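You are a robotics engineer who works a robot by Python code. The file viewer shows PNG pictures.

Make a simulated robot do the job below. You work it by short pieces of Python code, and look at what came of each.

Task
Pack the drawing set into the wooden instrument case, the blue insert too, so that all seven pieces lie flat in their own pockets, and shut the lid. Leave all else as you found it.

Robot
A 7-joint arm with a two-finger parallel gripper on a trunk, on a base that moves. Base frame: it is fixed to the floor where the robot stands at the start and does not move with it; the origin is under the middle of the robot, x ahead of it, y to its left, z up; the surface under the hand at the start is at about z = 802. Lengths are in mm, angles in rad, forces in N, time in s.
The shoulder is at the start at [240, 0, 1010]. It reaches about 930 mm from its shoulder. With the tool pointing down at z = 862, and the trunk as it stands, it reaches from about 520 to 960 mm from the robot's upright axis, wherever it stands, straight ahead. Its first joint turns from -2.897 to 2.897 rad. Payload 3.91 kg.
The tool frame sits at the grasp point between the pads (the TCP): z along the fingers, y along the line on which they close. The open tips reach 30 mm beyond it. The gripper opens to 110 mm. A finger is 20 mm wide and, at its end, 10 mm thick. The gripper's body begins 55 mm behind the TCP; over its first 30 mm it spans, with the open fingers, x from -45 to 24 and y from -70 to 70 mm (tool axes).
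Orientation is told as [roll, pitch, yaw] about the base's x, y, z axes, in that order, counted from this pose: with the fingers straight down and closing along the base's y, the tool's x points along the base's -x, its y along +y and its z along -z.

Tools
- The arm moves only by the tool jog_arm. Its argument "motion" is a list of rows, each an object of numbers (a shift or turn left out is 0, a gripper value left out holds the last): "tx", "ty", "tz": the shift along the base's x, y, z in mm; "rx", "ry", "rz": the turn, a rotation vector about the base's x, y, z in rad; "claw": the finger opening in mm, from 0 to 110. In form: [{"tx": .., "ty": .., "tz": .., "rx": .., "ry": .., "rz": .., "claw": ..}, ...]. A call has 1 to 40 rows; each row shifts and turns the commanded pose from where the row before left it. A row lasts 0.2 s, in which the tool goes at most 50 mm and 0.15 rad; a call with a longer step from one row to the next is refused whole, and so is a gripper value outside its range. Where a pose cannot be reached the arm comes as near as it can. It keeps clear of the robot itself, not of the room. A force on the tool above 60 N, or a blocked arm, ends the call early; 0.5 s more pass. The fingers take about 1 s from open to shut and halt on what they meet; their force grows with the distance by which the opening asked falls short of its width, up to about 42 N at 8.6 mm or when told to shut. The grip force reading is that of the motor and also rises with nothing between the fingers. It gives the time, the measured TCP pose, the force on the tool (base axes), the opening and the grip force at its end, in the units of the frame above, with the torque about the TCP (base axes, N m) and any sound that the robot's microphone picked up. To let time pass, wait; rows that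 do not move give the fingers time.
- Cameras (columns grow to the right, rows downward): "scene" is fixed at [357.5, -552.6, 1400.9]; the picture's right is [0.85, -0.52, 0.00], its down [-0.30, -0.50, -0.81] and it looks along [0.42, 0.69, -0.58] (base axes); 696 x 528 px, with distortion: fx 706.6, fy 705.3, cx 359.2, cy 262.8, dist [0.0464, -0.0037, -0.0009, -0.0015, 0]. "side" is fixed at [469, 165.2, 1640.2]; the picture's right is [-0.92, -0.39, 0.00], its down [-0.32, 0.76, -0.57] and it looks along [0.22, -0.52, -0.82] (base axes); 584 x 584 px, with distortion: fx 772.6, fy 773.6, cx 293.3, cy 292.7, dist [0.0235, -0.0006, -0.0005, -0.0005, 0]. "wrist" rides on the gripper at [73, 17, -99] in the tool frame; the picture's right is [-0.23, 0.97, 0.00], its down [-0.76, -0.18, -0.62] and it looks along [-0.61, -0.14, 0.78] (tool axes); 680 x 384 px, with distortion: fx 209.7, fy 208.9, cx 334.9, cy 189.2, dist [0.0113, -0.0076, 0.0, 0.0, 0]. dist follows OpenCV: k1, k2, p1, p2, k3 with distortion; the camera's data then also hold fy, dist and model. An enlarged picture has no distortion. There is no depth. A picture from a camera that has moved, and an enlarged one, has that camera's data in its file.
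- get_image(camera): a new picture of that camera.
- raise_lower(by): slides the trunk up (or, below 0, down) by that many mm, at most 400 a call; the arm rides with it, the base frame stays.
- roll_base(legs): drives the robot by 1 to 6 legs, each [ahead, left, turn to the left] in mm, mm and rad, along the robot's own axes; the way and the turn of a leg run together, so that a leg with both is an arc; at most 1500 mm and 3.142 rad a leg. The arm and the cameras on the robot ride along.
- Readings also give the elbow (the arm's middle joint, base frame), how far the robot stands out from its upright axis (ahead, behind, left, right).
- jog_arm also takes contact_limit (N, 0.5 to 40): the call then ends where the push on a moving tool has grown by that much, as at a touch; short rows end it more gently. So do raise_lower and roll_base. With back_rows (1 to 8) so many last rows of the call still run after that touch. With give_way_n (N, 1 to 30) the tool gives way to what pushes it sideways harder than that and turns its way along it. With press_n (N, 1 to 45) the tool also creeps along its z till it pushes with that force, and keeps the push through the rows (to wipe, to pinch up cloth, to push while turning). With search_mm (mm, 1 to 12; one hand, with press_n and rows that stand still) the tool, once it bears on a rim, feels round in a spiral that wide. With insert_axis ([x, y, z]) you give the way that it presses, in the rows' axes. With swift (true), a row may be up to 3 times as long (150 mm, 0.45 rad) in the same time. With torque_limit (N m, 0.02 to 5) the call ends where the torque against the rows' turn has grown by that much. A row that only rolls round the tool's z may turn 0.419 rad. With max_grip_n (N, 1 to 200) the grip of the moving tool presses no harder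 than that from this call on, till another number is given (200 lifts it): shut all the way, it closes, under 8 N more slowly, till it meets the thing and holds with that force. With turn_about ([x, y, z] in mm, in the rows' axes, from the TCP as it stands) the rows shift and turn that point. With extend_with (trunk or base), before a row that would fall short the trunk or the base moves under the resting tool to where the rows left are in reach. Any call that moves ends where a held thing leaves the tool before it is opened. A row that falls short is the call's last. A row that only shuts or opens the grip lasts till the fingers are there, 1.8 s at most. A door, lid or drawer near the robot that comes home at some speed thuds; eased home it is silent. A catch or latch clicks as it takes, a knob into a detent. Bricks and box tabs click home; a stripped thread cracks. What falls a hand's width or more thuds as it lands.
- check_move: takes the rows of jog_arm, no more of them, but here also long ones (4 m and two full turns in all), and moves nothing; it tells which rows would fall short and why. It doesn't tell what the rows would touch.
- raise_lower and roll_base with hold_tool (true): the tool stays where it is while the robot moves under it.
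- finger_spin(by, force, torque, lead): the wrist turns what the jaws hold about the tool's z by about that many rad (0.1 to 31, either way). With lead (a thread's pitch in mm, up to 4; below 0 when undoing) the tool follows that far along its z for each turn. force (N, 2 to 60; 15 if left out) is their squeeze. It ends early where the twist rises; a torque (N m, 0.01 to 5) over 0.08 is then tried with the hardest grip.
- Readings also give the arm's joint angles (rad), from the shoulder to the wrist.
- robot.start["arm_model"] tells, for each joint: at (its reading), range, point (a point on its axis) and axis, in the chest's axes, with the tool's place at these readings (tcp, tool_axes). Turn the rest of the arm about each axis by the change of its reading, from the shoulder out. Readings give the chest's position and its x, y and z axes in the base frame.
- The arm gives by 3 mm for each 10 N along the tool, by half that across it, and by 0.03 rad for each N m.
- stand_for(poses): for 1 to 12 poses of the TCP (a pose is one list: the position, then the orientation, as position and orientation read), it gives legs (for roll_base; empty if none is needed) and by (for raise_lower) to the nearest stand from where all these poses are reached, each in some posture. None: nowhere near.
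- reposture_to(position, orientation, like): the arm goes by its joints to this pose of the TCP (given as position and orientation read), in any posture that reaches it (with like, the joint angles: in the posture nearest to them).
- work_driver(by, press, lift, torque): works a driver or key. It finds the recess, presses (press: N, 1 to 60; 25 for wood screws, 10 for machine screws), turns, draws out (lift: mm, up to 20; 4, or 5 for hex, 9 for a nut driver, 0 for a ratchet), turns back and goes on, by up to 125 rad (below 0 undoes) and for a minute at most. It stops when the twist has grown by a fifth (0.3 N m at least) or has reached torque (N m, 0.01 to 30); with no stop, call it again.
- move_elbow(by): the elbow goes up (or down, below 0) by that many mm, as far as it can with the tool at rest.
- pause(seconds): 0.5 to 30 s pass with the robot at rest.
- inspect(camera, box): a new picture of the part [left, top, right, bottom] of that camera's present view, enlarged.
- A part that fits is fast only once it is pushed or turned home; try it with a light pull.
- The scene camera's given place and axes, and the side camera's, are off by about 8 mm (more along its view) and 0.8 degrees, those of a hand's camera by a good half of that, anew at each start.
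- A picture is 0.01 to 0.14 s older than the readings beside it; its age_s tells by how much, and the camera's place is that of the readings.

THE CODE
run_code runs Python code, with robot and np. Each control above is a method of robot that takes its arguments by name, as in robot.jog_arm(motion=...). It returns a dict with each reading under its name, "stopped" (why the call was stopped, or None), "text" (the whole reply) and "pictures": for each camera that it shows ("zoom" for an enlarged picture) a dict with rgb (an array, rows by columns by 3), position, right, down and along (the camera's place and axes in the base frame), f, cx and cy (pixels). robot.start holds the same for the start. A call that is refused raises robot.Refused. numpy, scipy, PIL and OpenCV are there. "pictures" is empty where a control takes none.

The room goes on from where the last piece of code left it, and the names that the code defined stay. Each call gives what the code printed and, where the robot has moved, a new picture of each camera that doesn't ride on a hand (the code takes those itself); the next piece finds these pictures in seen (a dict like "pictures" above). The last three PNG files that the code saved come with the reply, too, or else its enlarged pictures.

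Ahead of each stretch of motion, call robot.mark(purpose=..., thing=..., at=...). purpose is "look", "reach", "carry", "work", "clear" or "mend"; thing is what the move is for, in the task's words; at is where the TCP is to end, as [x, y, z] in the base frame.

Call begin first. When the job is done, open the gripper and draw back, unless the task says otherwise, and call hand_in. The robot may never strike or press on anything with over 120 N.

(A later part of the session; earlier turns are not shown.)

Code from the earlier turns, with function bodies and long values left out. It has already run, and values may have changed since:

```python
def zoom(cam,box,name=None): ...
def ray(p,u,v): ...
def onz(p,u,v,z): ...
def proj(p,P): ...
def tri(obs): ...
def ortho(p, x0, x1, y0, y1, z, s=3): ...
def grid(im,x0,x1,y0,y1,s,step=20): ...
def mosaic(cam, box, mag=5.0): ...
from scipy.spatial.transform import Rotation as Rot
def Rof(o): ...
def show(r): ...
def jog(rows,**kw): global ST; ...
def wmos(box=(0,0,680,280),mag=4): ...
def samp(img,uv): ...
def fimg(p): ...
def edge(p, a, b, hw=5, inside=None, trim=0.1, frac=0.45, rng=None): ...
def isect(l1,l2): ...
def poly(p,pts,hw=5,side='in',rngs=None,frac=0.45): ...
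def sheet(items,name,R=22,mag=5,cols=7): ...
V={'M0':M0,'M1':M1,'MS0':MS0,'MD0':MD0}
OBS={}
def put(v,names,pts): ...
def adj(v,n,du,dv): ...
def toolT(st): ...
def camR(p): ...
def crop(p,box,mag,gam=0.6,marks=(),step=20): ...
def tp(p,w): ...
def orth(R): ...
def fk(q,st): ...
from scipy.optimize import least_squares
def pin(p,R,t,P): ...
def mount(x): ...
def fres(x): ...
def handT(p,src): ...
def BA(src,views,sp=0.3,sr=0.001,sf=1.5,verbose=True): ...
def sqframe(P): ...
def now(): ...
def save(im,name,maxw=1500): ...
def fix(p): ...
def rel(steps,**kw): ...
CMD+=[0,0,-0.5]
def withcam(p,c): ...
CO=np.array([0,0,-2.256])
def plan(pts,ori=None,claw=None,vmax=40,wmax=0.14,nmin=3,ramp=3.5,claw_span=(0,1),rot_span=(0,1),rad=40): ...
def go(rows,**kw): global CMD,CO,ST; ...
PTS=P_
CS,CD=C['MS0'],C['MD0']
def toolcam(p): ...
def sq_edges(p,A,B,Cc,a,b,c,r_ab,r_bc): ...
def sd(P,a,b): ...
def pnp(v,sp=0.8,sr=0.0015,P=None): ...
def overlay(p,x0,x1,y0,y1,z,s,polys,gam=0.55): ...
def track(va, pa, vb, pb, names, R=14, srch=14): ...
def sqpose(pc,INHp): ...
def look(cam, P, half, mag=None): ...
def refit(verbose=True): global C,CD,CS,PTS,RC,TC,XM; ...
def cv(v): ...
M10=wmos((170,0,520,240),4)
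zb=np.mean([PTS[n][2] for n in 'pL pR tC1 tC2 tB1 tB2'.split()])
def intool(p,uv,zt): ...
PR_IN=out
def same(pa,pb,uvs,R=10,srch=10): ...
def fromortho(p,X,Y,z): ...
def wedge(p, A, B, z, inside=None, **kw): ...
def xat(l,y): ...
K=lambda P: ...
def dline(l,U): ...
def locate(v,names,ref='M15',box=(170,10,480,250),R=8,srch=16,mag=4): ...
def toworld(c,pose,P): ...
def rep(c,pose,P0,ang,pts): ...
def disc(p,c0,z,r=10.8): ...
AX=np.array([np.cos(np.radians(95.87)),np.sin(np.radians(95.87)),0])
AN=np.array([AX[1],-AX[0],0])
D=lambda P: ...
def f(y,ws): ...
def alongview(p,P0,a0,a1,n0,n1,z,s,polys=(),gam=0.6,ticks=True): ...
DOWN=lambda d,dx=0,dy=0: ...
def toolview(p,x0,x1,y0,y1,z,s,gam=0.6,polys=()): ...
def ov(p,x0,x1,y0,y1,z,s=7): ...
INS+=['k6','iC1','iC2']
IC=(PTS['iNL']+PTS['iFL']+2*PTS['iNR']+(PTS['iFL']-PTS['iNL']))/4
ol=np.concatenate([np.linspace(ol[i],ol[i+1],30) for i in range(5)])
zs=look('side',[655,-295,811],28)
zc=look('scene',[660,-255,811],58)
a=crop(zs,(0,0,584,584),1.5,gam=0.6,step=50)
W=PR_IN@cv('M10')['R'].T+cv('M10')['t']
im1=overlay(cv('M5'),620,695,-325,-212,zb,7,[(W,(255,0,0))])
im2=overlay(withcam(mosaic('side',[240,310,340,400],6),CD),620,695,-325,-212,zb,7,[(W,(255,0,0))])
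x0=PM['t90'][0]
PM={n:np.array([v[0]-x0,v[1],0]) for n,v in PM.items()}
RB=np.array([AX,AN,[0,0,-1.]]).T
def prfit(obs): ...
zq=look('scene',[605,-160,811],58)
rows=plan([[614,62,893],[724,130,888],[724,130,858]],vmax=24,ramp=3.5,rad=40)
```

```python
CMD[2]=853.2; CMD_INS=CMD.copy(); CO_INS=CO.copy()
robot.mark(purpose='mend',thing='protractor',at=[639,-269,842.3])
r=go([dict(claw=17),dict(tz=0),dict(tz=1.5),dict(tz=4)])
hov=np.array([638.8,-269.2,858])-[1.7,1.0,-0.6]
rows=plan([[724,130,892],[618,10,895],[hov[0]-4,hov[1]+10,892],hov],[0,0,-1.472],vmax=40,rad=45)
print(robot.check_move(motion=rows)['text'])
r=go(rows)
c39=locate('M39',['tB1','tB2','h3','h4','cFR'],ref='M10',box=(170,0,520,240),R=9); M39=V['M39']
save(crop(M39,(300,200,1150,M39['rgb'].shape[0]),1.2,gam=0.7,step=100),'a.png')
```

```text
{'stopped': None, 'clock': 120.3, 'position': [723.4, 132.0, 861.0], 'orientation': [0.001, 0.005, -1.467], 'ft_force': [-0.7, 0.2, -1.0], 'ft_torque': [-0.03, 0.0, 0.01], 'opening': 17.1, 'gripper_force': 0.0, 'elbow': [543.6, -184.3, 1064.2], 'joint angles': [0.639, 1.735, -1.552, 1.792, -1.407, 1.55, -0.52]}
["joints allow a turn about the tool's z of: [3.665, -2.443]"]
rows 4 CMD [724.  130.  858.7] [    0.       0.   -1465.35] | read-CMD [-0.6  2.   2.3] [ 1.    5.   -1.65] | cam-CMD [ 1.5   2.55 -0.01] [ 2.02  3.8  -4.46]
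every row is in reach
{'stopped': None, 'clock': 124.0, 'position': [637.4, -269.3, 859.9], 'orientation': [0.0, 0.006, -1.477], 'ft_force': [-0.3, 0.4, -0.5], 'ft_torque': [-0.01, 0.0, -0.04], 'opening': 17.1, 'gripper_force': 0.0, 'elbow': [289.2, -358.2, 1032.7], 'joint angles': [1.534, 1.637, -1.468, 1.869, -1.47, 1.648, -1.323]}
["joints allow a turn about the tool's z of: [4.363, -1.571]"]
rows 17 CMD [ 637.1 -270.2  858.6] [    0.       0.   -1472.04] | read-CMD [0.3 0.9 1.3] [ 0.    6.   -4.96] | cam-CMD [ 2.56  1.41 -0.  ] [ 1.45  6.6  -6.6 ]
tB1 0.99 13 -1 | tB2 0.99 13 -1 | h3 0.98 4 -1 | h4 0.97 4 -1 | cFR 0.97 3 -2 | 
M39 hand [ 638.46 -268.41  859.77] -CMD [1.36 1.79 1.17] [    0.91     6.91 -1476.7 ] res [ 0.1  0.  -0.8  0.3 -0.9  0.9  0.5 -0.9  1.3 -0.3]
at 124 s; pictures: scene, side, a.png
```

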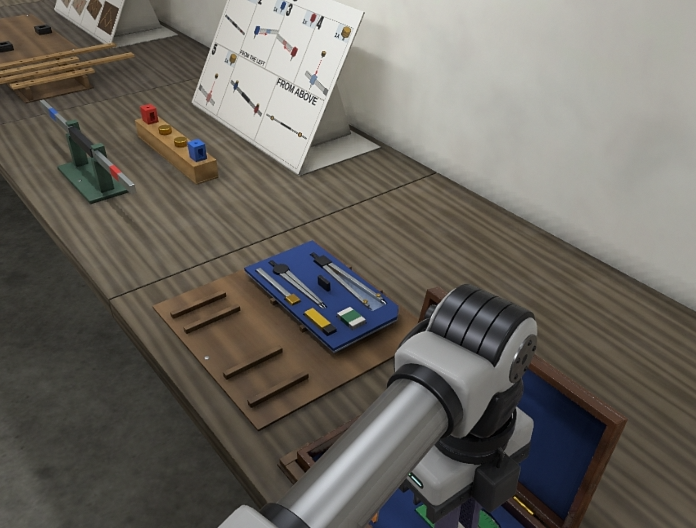

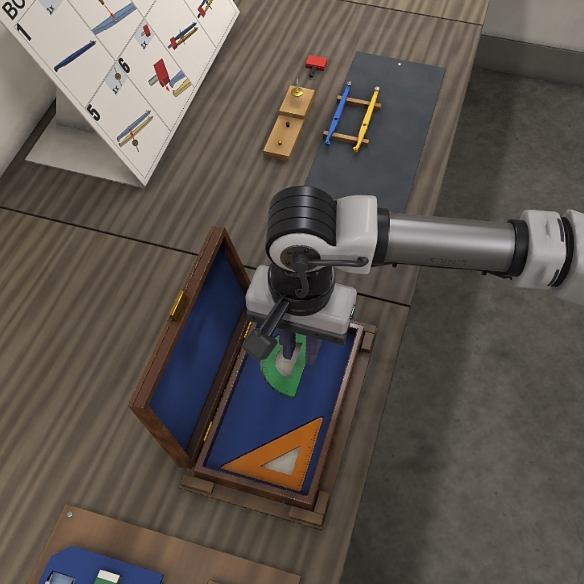

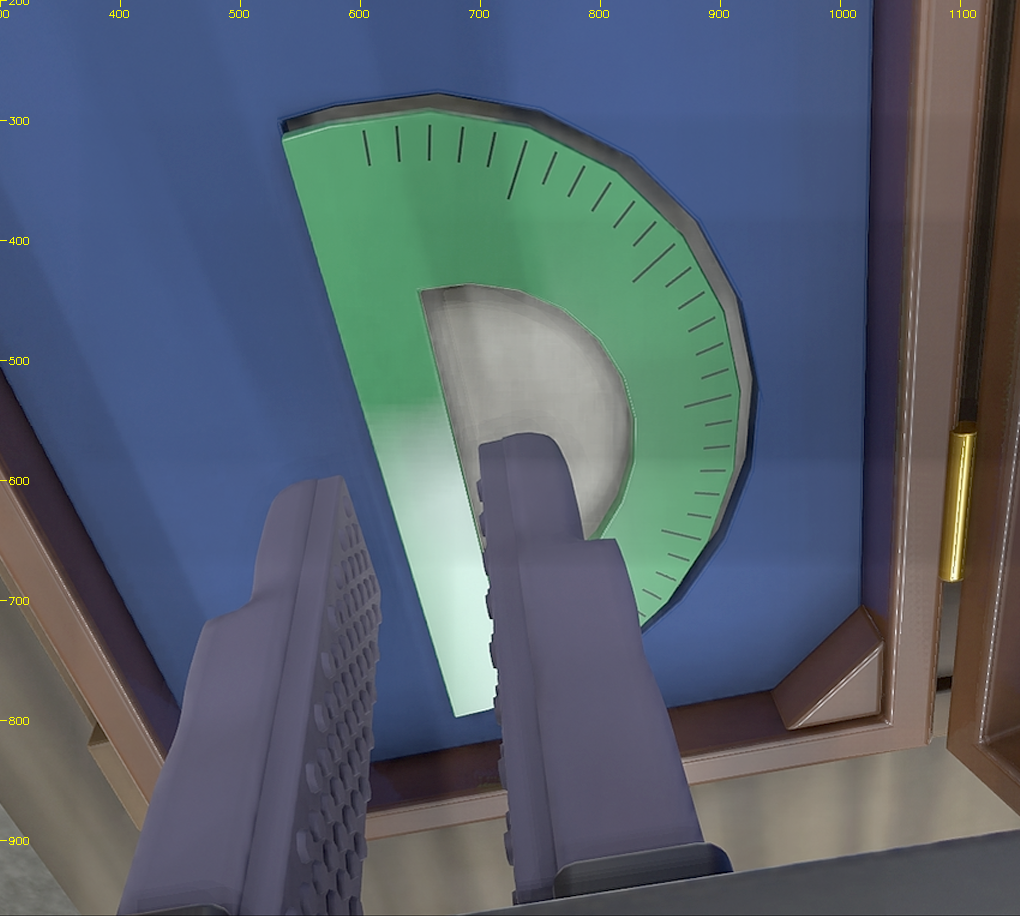

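```python
CMD[2]+=1.3; CMD_INS[2]+=1.3
r=go(plan([CMD+[0,-0.6,-17.1]],vmax=6,ramp=2),contact_limit=4)
d=4.6*AN+1.3*AX
r=go([dict(tx=d[0]*w,ty=d[1]*w) for w in (.15,.2,.2,.18,.15,.12)]+[dict(tz=0),dict(tz=0)],contact_limit=5)
c40=locate('M40',['tB1','tB2','h3','h4','cFR'],ref='M10',box=(170,0,520,240),R=9); M40=V['M40']
save(crop(M40,(300,200,1150,M40['rgb'].shape[0]),1.2,gam=0.7,step=100),'a.png')
save(crop(look('side',[648,-250,811],32),(0,0,584,584),1.3,gam=0.6,step=50),'b.png')
```

```text
{'stopped': None, 'clock': 125.5, 'position': [638.4, -269.5, 843.0], 'orientation': [0.002, 0.006, -1.477], 'ft_force': [-0.6, -0.3, 2.5], 'ft_torque': [-0.03, -0.03, 0.0], 'opening': 17.1, 'gripper_force': 0.0, 'elbow': [287.9, -357.4, 1025.1], 'joint angles': [1.538, 1.616, -1.497, 1.876, -1.497, 1.625, -1.323]}
["joints allow a turn about the tool's z of: [4.363, -1.571]"]
rows 6 CMD [ 637.1 -270.8  842.8] [    0.       0.   -1472.04] | read-CMD [1.3 1.3 0.2] [ 2.    6.   -4.96] | cam-CMD [ 1.45  1.22 -0.62] [ 1.07  6.9  -4.94]
{'stopped': None, 'clock': 127.2, 'position': [640.1, -268.4, 842.2], 'orientation': [0.002, 0.006, -1.477], 'ft_force': [0.3, 1.1, 0.3], 'ft_torque': [-0.01, -0.03, 0.0], 'opening': 17.1, 'gripper_force': 0.1, 'elbow': [290.4, -358.5, 1025.1], 'joint angles': [1.527, 1.618, -1.497, 1.868, -1.499, 1.625, -1.321]}
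['mean force: [0.45, -0.23, 0.04]', "joints allow a turn about the tool's z of: [4.363, -1.571]"]
rows 8 CMD [ 641.54 -269.04  842.8 ] [    0.       0.   -1472.04] | read-CMD [-1.44  0.64 -0.6 ] [ 2.    6.   -4.96] | cam-CMD [-0.06  1.76 -0.13] [ 1.87  6.81 -5.45]
tB1 0.97 -2 -4 | tB2 0.99 -3 -4 | h3 0.98 -1 -1 | h4 0.97 -1 0 | cFR 0.97 -1 -1 | 
M40 hand [ 641.65 -267.7   842.66] -CMD [ 0.11  1.34 -0.14] [    1.55     6.77 -1476.05] res [-0.1  0.2 -0.1  0.  -1.   0.9  0.4 -1.5  1.3  0.1]
at 127 s; pictures: scene, side, a.png, b.png
```

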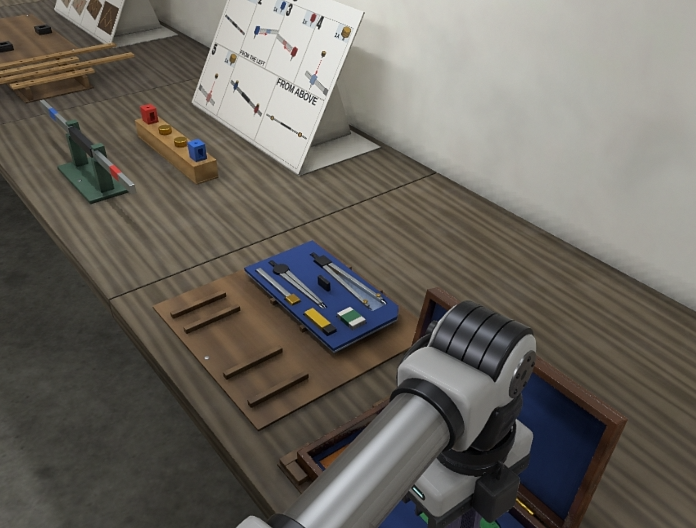

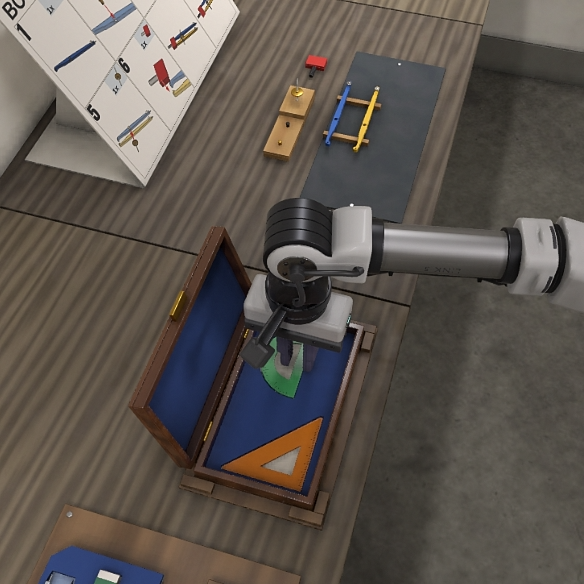

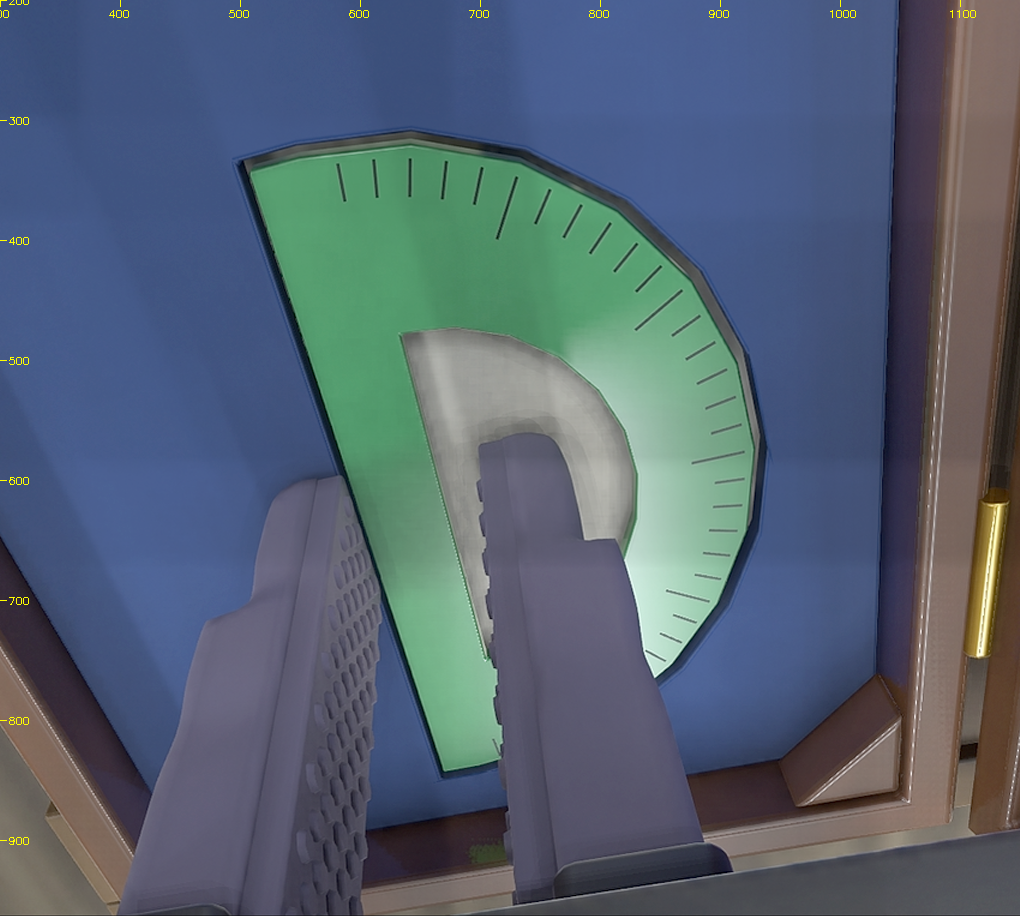

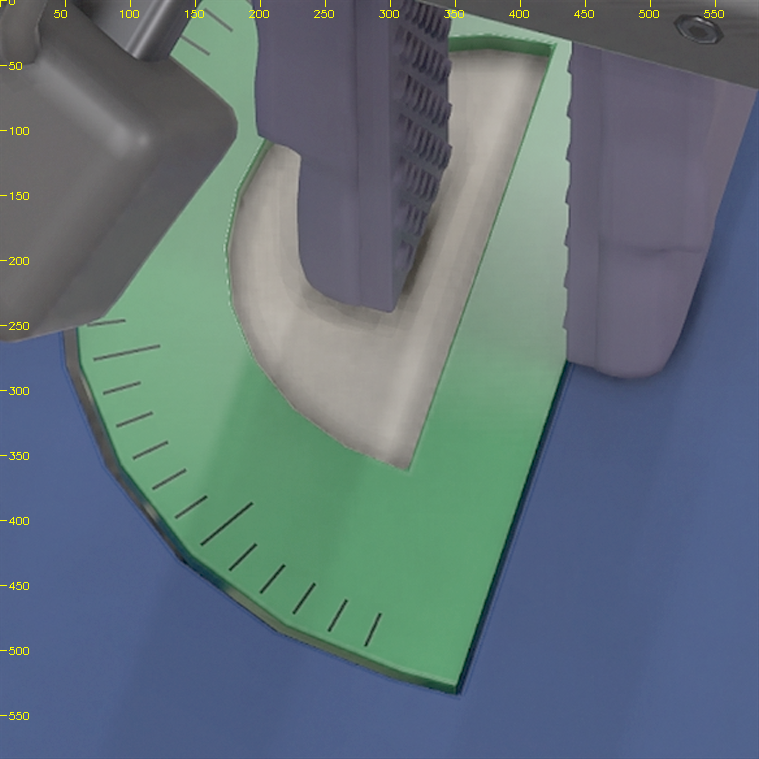

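```python
MS2=withcam(mosaic('scene',[235,232,410,362],6),CS); save(crop(MS2,(0,0,MS2['rgb'].shape[1],MS2['rgb'].shape[0]),1.4,gam=0.7,step=100),'a.png',1600)
```

```text
at 127 s; pictures: a.png
```

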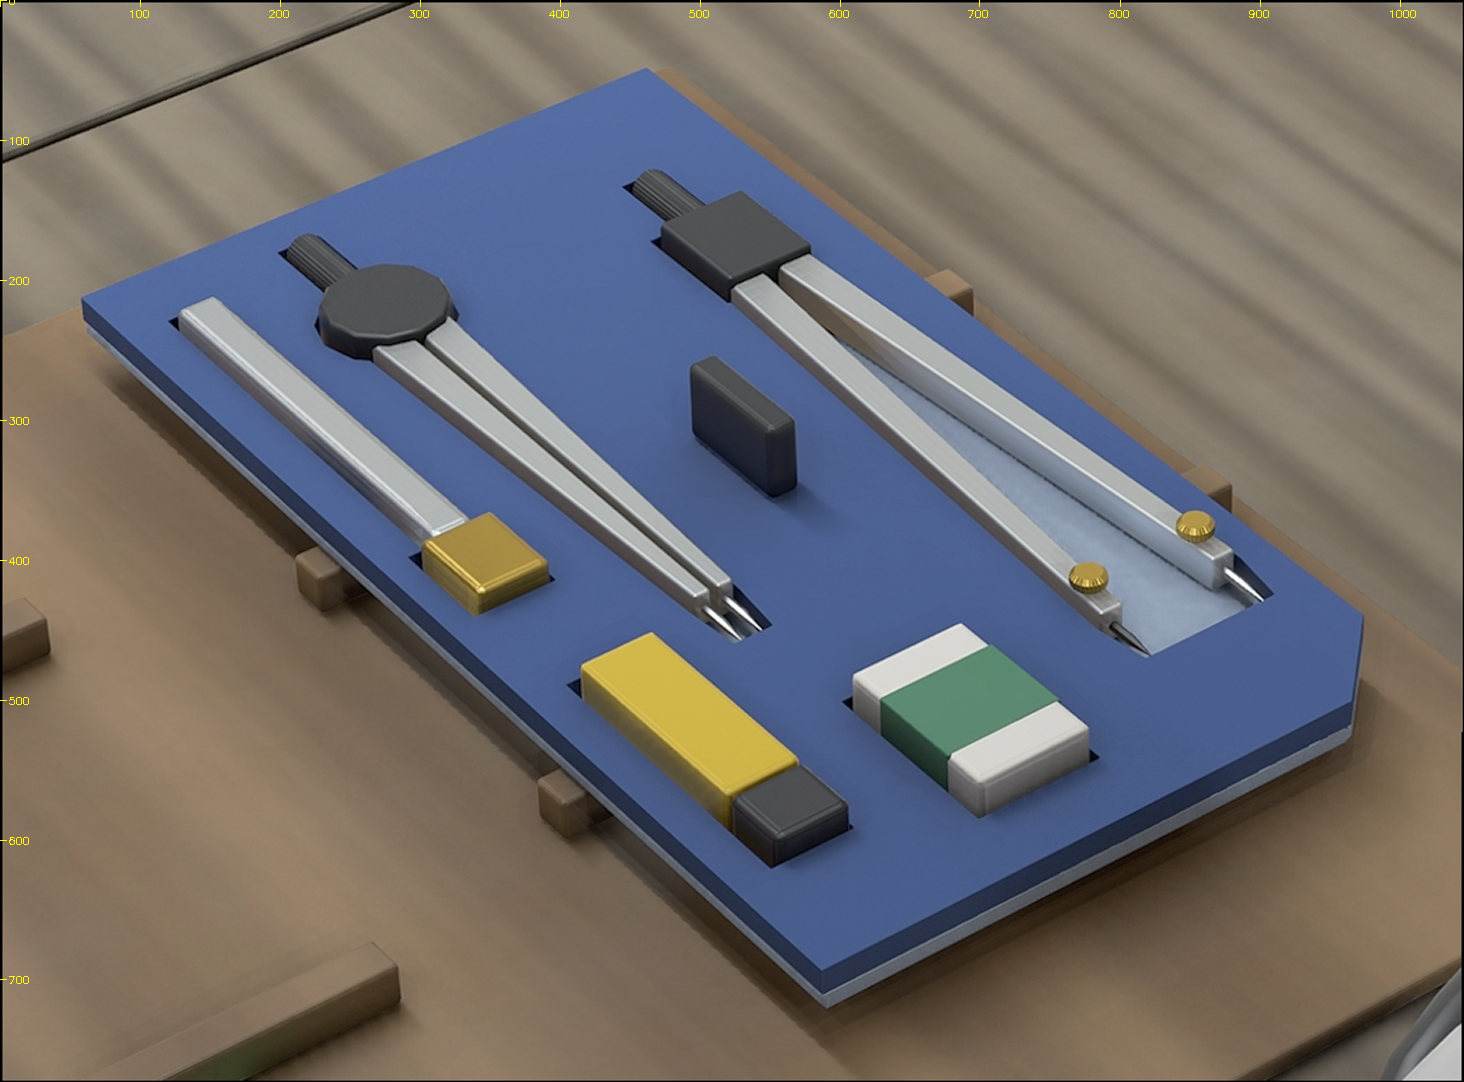

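```python
IM={n:np.array([(PTS[n]-IC)@AX,(PTS[n]-IC)@AN,0.]) for n in INS}
def insfit(obs,y0,prior=None):
    def T(y,P): return (np.atleast_2d(P)@Rot.from_rotvec(y[:3]).as_matrix().T)@RB.T+y[3:]
    def f(y):
        r=[(proj(p_,T(y,IM[n]))[0]-u)/p_['f']*np.linalg.norm(p_['position']-y[3:])/0.3 for p_,n,u in obs]
        if prior is not None: r.append((y-y0)/prior)
        return np.concatenate(r)
    s=least_squares(f,y0,x_scale=[.01]*3+[1]*3); print('rot',s.x[:3]*1000,'pos',s.x[3:],'res',(s.fun*0.3).round(1)); return s.x,T
yi,T=insfit([(MS2,'iNL',(58.5,213)),(MS2,'iFL',(462,48)),(MS2,'iC1',(974,440)),(MS2,'iC2',(965,501)),(MS2,'iNR',(586,692))],np.array([0,0,0,722,131,817]),np.array([.002,.002,1,50,50,.3]))
KN=T(yi,[0.3,3.5,-14])[0]; print(KN,CMD_INS)
robot.mark(purpose='reach',thing='blue insert',at=[float(KN[0]),float(KN[1]),852.5])
tg=np.array([KN[0]-1.5,KN[1]-1.4,853.0])
rows=plan([[CMD[0]-3,CMD[1],895],[618,0,897],tg+[0,0,42],tg+[0,0,18]],[0,0,np.radians(95.87-180)-yi[2]],vmax=40,rad=40)
r=go(rows)
M41=V['M41']=wmos((270,60,420,200),5); c=fix(M41)
save(toolview(M41,-20,20,-10,10,c['t'][2]-831.2,14,polys=[[(11.5,-2.8),(11.5,2.8),(-11.5,2.8),(-11.5,-2.8)]]),'b.png')
```

```text
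rot [-0.15 -0.26  1.15] pos [721.93 133.07 817.01] res [-0.  -0.2  0.1  0.2 -0.1 -0.   0.  -0.2  0.1  0.2 -0.  -0.   0.  -0.   0.   0. ]
[725.38 133.73 831.01] [724.  130.  854.5]
{'stopped': None, 'clock': 130.9, 'position': [723.0, 133.0, 870.8], 'orientation': [0.0, 0.006, -1.477], 'ft_force': [0.3, 0.3, -0.7], 'ft_torque': [-0.03, 0.03, 0.0], 'opening': 17.1, 'gripper_force': 0.0, 'elbow': [545.7, -183.9, 1074.8], 'joint angles': [0.641, 1.749, -1.541, 1.789, -1.389, 1.555, -0.515]}
["joints allow a turn about the tool's z of: [3.665, -2.443]"]
rows 17 CMD [723.88 132.33 871.  ] [    0.       0.   -1469.47] | read-CMD [-0.88  0.67 -0.2 ] [ 0.    6.   -7.53] | cam-CMD [ 0.61 -0.84 -0.11] [-0.14  5.72 -6.78]
at 131 s; pictures: scene, side, b.png
```

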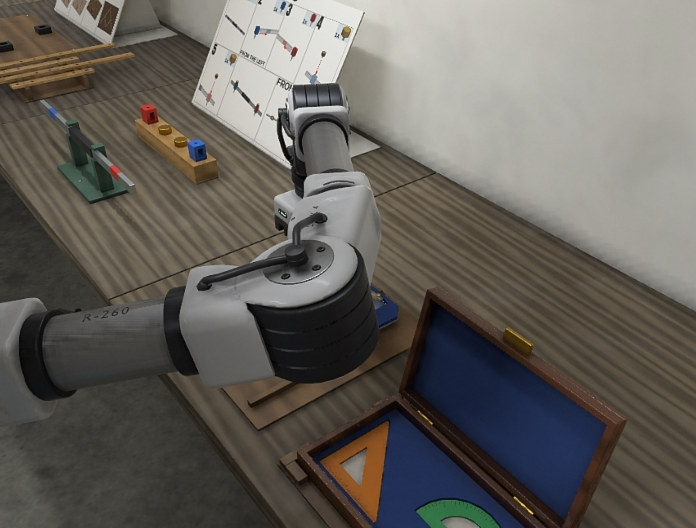

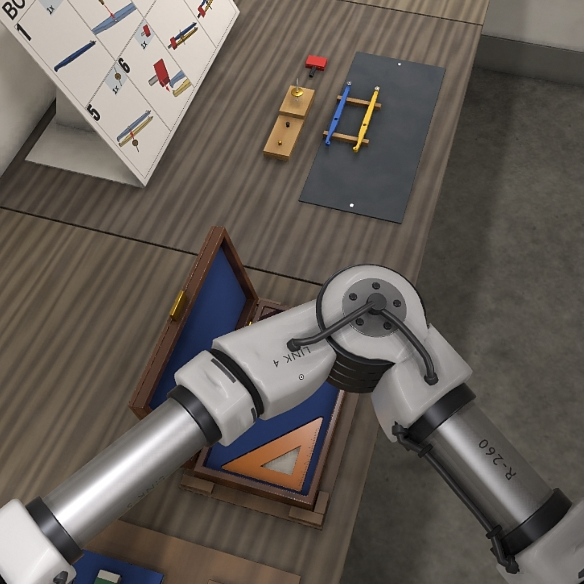

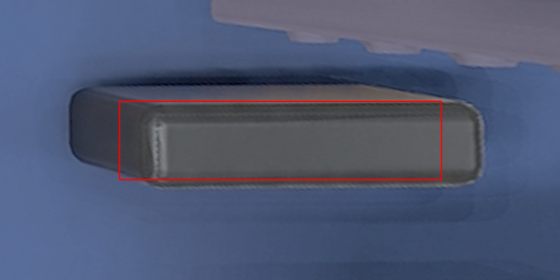

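```python
r=go(plan([CMD+[0,-1.6,-17.6]],[0,0,CO[2]+0.004],vmax=6.5,ramp=2)+[dict(tz=0),dict(claw=0),dict(tz=0),dict(tz=0)],max_grip_n=40)
assert 4<r['opening']<7 and r['gripper_force']>25
CC=(PTS['cNL']+PTS['cFR'])/2; tgI=CC+3.5*AN; print(CC,tgI)
hov=np.array([tgI[0],tgI[1],878])-[1.7,1.2,-0.4]
rows=plan([CMD+[0,0,42],[612,66,895],[612,-10,895],hov+[0,0,16],hov],[0,0,np.radians(95.7-180)+0.002],vmax=26,ramp=4,rad=45)
P=CMD+np.cumsum([[w['tx'],w['ty'],w['tz']] for w in rows],0); dm=[]
for q in P:
    w=ol+q[:2]-CC[:2]; a=w@AX[:2]; n=w@AN[:2]; n0=68+0.277*max(q[2]-43-826,0); n1=n0+25
    dm.append(np.hypot(np.maximum(np.abs(a)-118,0),np.maximum(np.maximum(n0-n,n-n1),0)).min())
print(len(rows),np.round(dm),robot.check_move(motion=rows)['text'])
assert min(dm)>9
robot.mark(purpose='carry',thing='blue insert',at=[float(tgI[0]),float(tgI[1]),854.5])
r=go(rows)
M42=V['M42']=wmos((100,0,520,250),4)
save(crop(M42,(0,0,M42['rgb'].shape[1],M42['rgb'].shape[0]),1,gam=0.7,step=100),'a.png',1800)
MD2=withcam(mosaic('side',[180,290,390,520],5),CD); save(crop(MD2,(0,0,MD2['rgb'].shape[1],MD2['rgb'].shape[0]),1,gam=0.7,step=100),'b.png')
```

```text
{'stopped': None, 'clock': 133.4, 'position': [725.4, 130.8, 853.7], 'orientation': [0.003, 0.006, -1.469], 'ft_force': [0.9, 0.1, -0.5], 'ft_torque': [0.01, -0.02, -0.01], 'opening': 5.0, 'gripper_force': 41.4, 'elbow': [545.9, -183.6, 1063.5], 'joint angles': [0.644, 1.728, -1.567, 1.796, -1.415, 1.532, -0.524]}
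['mean force: [0.13, 0.09, -0.07]', "joints allow a turn about the tool's z of: [3.665, -2.443]"]
rows 10 CMD [723.88 130.73 853.4 ] [    0.       0.   -1465.47] | read-CMD [1.52 0.07 0.3 ] [ 3.    6.   -3.53] | cam-CMD [ 2.28 -0.15 -0.86] [ 0.83  7.52 -1.34]
[ 637.92 -216.1   824.56] [ 641.4  -215.74  824.56]
22 [108. 108. 107. 101.  91.  80.  69.  57.  45.  30.  22.  22.  22.  21.  20.  19.  18.  18.  16.  14.  13.  12.] every row is in reach
{'stopped': None, 'clock': 138.3, 'position': [640.3, -216.1, 877.2], 'orientation': [0.003, 0.006, -1.469], 'ft_force': [0.1, -0.2, -2.2], 'ft_torque': [0.0, -0.03, 0.02], 'opening': 5.0, 'gripper_force': 42.1, 'elbow': [307.0, -353.9, 1044.1], 'joint angles': [1.48, 1.663, -1.429, 1.953, -1.426, 1.663, -1.189]}
["joints allow a turn about the tool's z of: [4.189, -1.745]"]
rows 22 CMD [ 639.7  -216.94  878.4 ] [    0.       0.   -1469.32] | read-CMD [ 0.6   0.84 -1.2 ] [3.   6.   0.32] | cam-CMD [ 1.55  1.25 -0.38] [1.42 7.64 1.51]
at 138 s; pictures: scene, side, a.png, b.png
```

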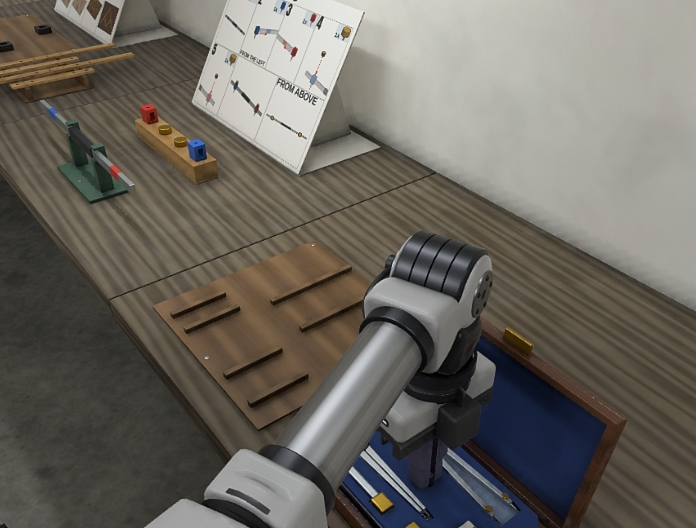

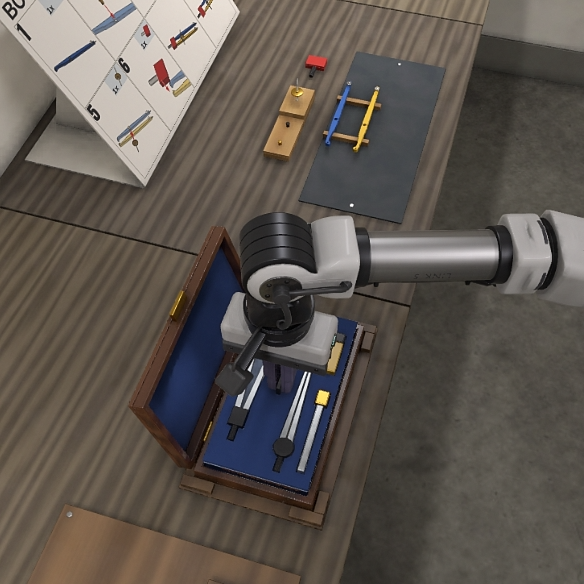

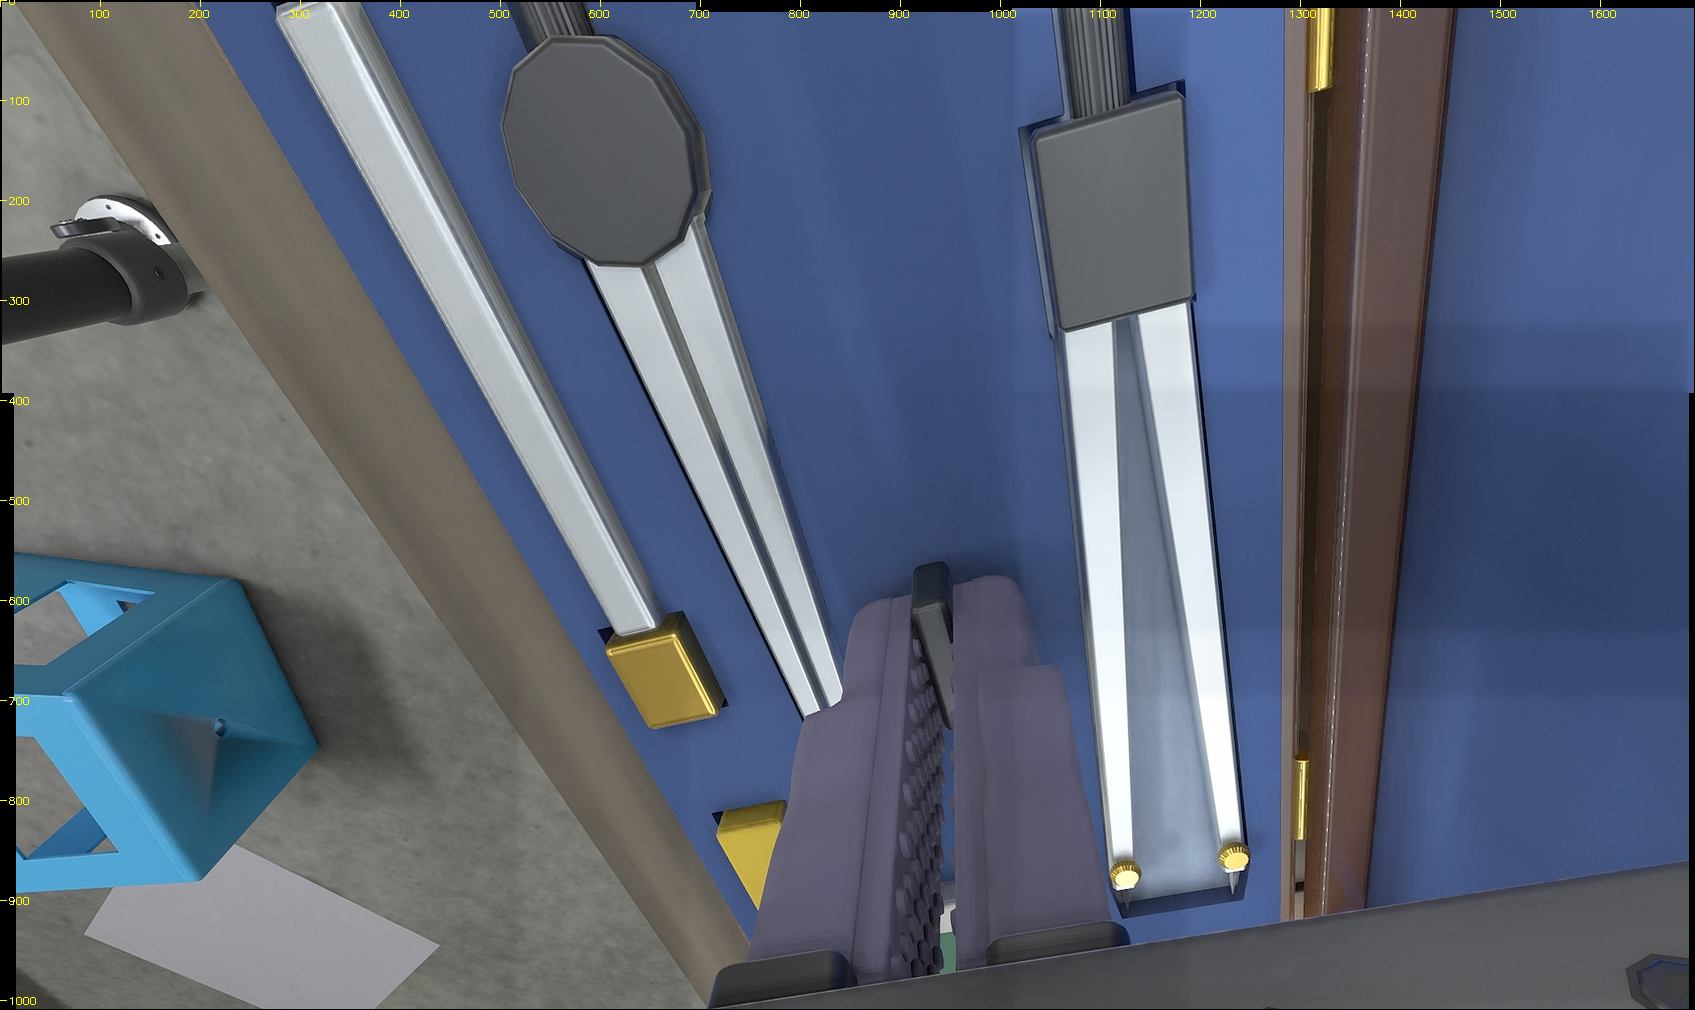

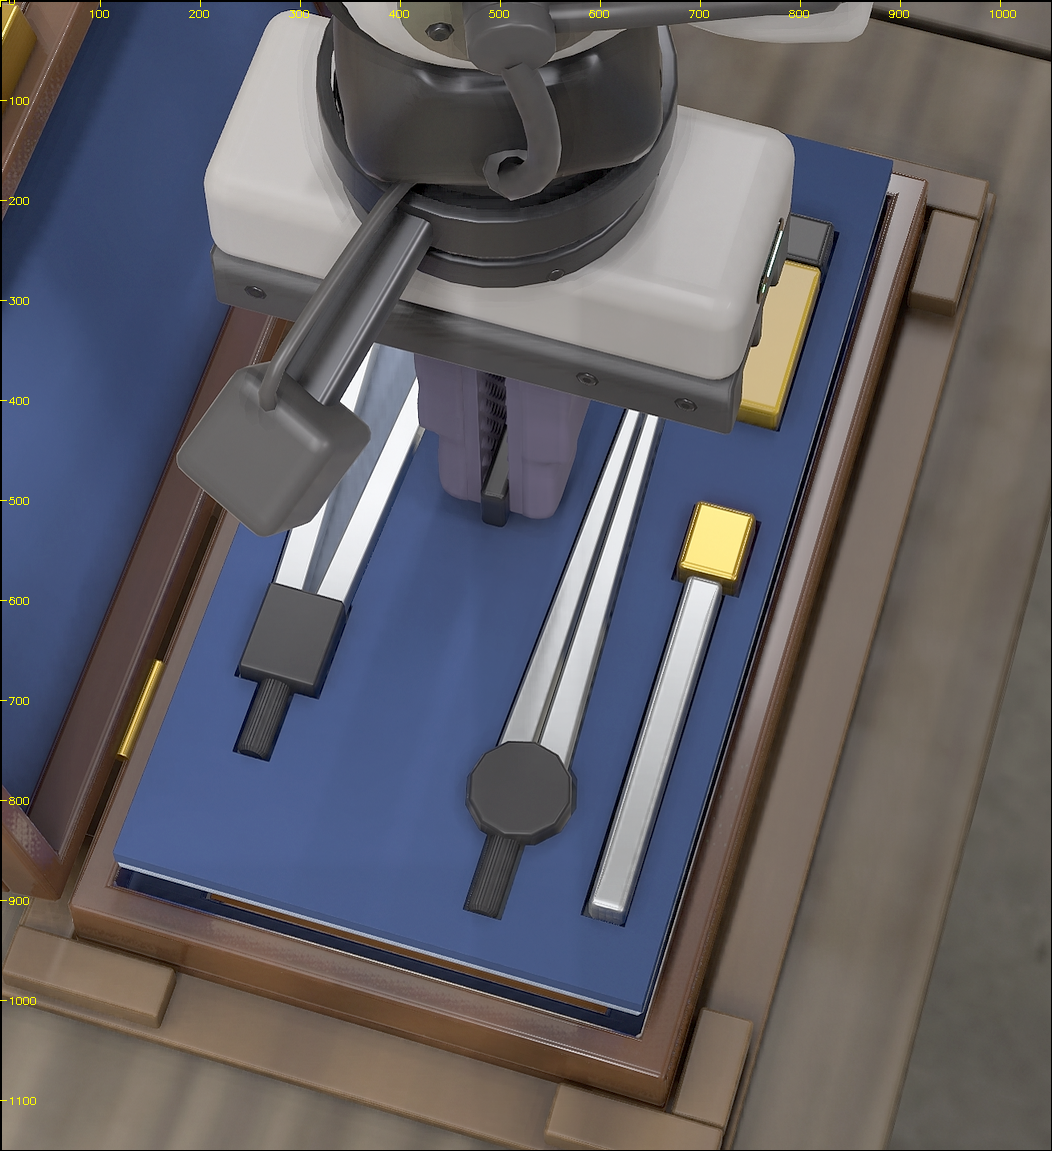

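```python
put('M42','h2 h3 h4',[(1320,91),(1302,759),(1298,838)])
sd2={'iFL':(113,853),'iNL':(642,1002),'iNR':(893,160),'cFL':(111,884),'cNL':(641,1037),'cNR':(897,195)}
w42={'k3':(1186,79),'k4':(1018,128),'k5':(1245,899),'k6':(1123,918),'l0':(712,813)}
sheet([('D '+n,MD2,q) for n,q in sd2.items()]+[('W '+n,M42,q) for n,q in w42.items()]+[('W '+n,M42,OBS[('M42',n)]) for n in ('h2','h3','h4')],'a.png',R=16,mag=6,cols=7)
c42=pnp('M42')
obs=[(MD2,n,sd2[n]) for n in ('iFL','iNL','iNR')]+[(c42,n,u) for n,u in w42.items()]
yi,T=insfit(obs,np.array([0,0,0,638,-216,842.]))
yw,_=insfit(obs[3:],np.array([0,0,0,638,-216,842.]),np.array([.005,.005,1,50,50,5]))
zr=(PTS['cNL'][2]+PTS['cFR'][2])/2
AN2=lambda P:np.round([(P-CC)@AX,(P-CC)@AN,P[2]],2)
for n in ('cFL','cNL','cNR'): print(n,AN2(onz(MD2,*sd2[n],zr)))
print('cNL',AN2(PTS['cNL']),'cFR',AN2(PTS['cFR']),'cFL(scene)',AN2(onz(cv('MS0'),*OBS[('MS0','cFL')],zr)),'cNR(M0)',AN2(onz(cv('M0'),*OBS[('M0','cNR')],zr)))
for n in ('iFL','iNL','iNR','iC1','iC2'): print(n,AN2(T(yi,IM[n])[0]),AN2(T(yw,IM[n])[0]))
```

```text
M42 hand [ 640.57 -215.52  878.18] -CMD [ 0.87  1.42 -0.22] [    1.35     7.35 -1467.12] res [-0.3 -0.1 -0.7 -0.   1.2  0.2]
rot [ 6.61  6.57 -0.44] pos [ 636.78 -215.39  844.31] res [ 0.4  0.   0.5  0.4  0.   0.3  0.3  0.   0.6 -0.1 -0.3 -0.1  0.2  0.   0.   0.5]
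rot [-1.38  1.31 -1.56] pos [ 636.65 -215.39  843.77] res [-0.2 -0.   0.2 -0.1 -0.3  0.   0.2  0.1  0.1  0.1 -0.1  0.1 -0.  -0.   0.   0.1]
cFL [110.02  60.96 824.56]
cNL [109.94 -60.   824.56]
cNR [-111.55  -61.66  824.56]
cNL [110.52 -60.41 824.58] cFR [-110.52   60.41  824.55] cFL(scene) [110.61  60.42 824.56] cNR(M0) [-111.11  -61.47  824.56]
iFL [110.19  57.95 844.64] [110.28  57.69 843.99]
iNL [110.09 -60.42 845.42] [110.04 -60.68 843.83]
iNR [-108.55  -60.06  843.98] [-108.59  -60.07  843.54]
iC1 [-92.87  58.33 843.3 ] [-92.79  58.31 843.72]
iC2 [-108.14   43.1   843.3 ] [-108.08   43.09  843.68]
at 138 s; pictures: a.png
```

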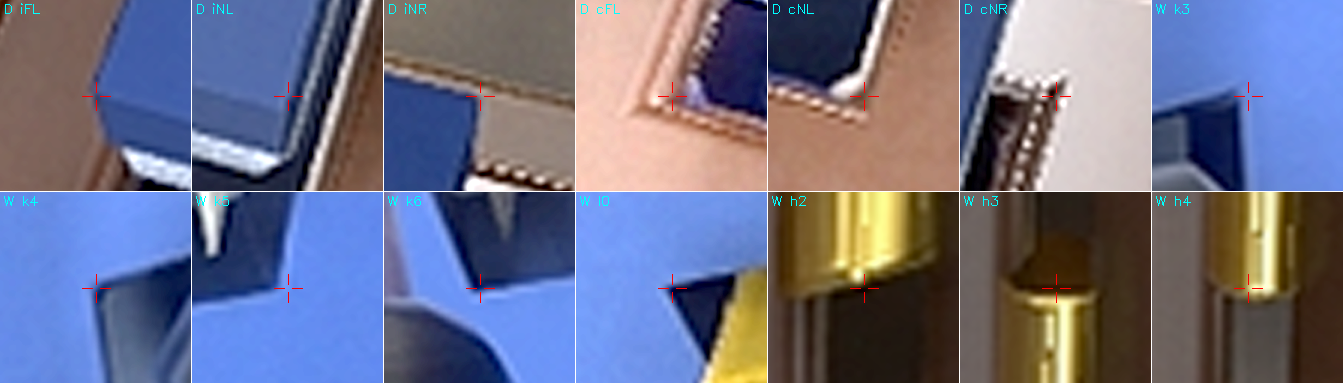

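```python
IN_T={n:c42['R'].T@((T(yi,IM[n])[0]*[1,1,0]+T(yw,IM[n])[0]*[1,1,2])/2-c42['t']) for n in ('iFL','iNL','iNR','iC1','iC2')}
r=go(plan([CMD+0.6*AN-1.05*AX+[0,0,-10]],[0,0,CO[2]-0.005],vmax=3.5,ramp=2.5,rot_span=(0,0.6)))
c43=locate('M43',['h2','h3','h4'],ref='M42',box=(380,0,500,240),R=12)
for n,v in IN_T.items(): print(n,AN2(c43['R']@v+c43['t']))
MD3=withcam(mosaic('side',[180,290,390,520],5),CD)
save(np.hstack([crop(MD3,(70,820,190,940),4,gam=0.6),crop(MD3,(580,960,700,1080),4,gam=0.6),crop(MD3,(830,130,950,250),4,gam=0.6)]),'a.png')
sh=same(MD2,MD3,[sd2['iFL'],sd2['iNL'],sd2['iNR']],R=6,srch=30); print(sh)
for n,s_ in zip(('iFL','iNL','iNR'),sh): print(n,AN2(onz(MD3,*(np.array(sd2[n])+s_[:2]),(c43['R']@IN_T[n]+c43['t'])[2])))
```

```text
{'stopped': None, 'clock': 139.8, 'position': [641.5, -217.2, 867.9], 'orientation': [0.002, 0.008, -1.477], 'ft_force': [0.5, -0.6, -1.1], 'ft_torque': [0.03, -0.01, -0.01], 'opening': 5.0, 'gripper_force': 41.6, 'elbow': [307.4, -354.4, 1040.1], 'joint angles': [1.48, 1.651, -1.449, 1.955, -1.445, 1.649, -1.18]}
["joints allow a turn about the tool's z of: [4.189, -1.745]"]
rows 6 CMD [ 640.4  -217.93  868.4 ] [    0.       0.   -1474.31] | read-CMD [ 1.1   0.73 -0.5 ] [ 2.    8.   -2.69] | cam-CMD [ 2.07  0.83 -1.02] [ 2.83  6.55 -3.29]
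Traceback (most recent call last):
  File "code79", line 3, in <module>
    c43=locate('M43',['h2','h3','h4'],ref='M42',box=(380,0,500,240),R=12)
  File "code43", line 7, in locate
    V[v]=wmos(box,mag); track(ref,cv(ref),v,fix(V[v]),names,R=R,srch=srch); return pnp(v)
                                  ~~^^^^^
  File "code28", line 9, in cv
    q=withcam(V[v],C[v])
                   ~^^^
KeyError: 'M42'
at 140 s; pictures: scene, side, 605_zoom.png, 606_zoom.png, 607_zoom.png
```

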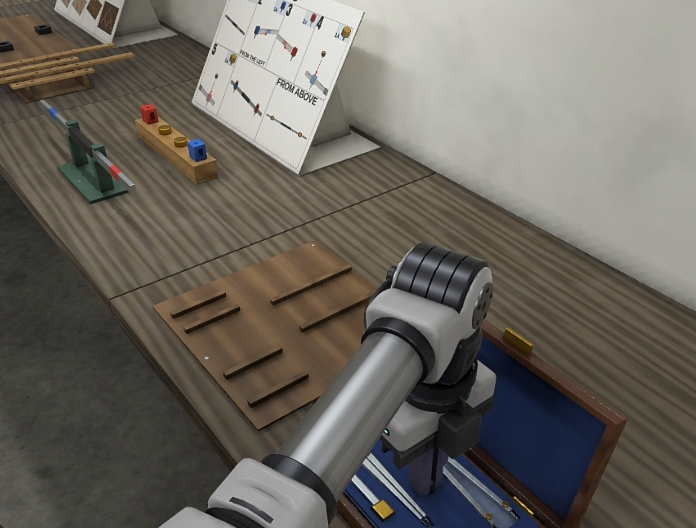

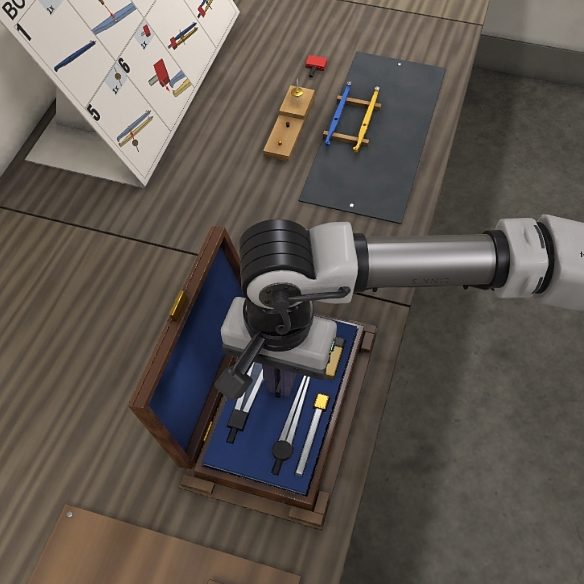

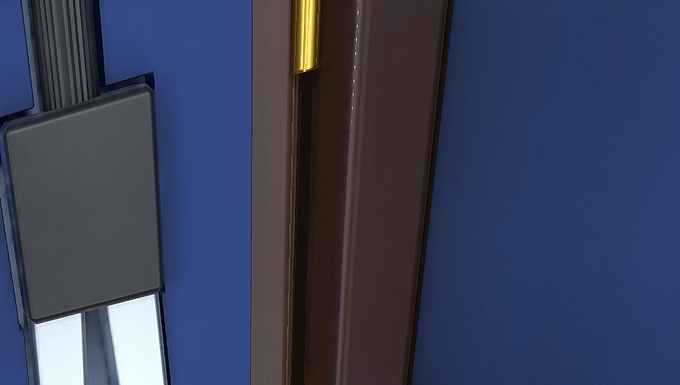

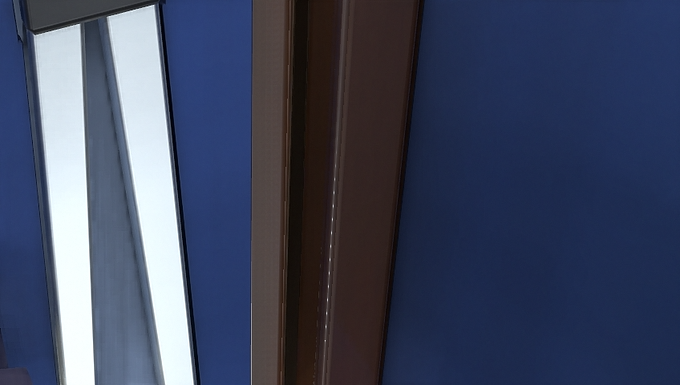

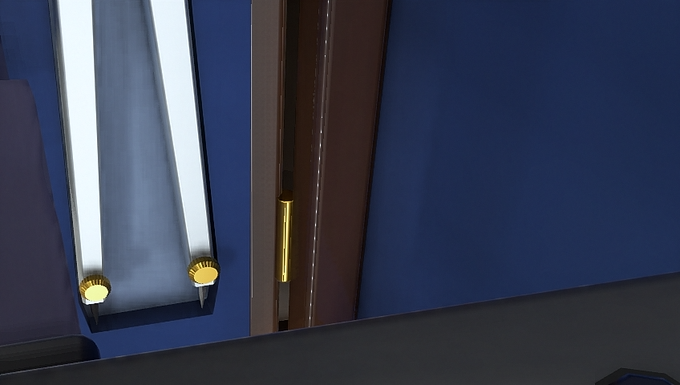

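```python
track('M42',c42,'M43',fix(V['M43']),['h2','h3','h4'],R=12,srch=16); c43=pnp('M43')
for n,v in IN_T.items(): print(n,AN2(c43['R']@v+c43['t']))
MD3=withcam(mosaic('side',[180,290,390,520],5),CD)
save(np.hstack([crop(MD3,(70,820,190,940),4,gam=0.6),crop(MD3,(580,960,700,1080),4,gam=0.6),crop(MD3,(830,130,950,250),4,gam=0.6)]),'a.png')
sh=same(MD2,MD3,[(270,761),(500,918),(625,925),(740,595),(781,430)],R=10,srch=30); print(sh)
for n,u,s_ in zip(('k1','dv1','b1','x','l0'),[(270,761),(500,918),(625,925),(740,595),(781,430)],sh):
    print(n,AN2(onz(MD3,*(np.array(u)+s_[:2]),844+c43['t'][2]-c42['t'][2]))-AN2(onz(MD2,*u,844)))
```

```text
h2 0.99 7 9 | h3 0.97 3 3 | h4 0.98 3 2 | 
M43 hand [ 641.57 -216.16  867.53] -CMD [ 1.17  1.77 -0.87] [    2.77     6.23 -1476.48] res [-0.4 -0.2 -0.7  0.1  1.3  0.2]
iFL [108.93  59.82 833.3 ]
iNL [109.87 -58.54 832.97]
iNR [-108.76  -60.1   832.93]
iC1 [-94.13  58.42 833.26]
iC2 [-109.26   43.05  833.21]
[[-2.46 12.8   0.99]
 [-6.73 13.24  0.99]
 [-8.02 14.7   0.85]
 [-6.16 17.93  1.  ]
 [-4.97 19.55  0.98]]
k1 [ -1.16   1.7  -10.65]
dv1 [ -0.64   1.89 -10.65]
b1 [ -0.32   1.77 -10.65]
x [ -0.38   1.16 -10.65]
l0 [ -0.37   0.81 -10.65]
at 140 s; pictures: a.png
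```

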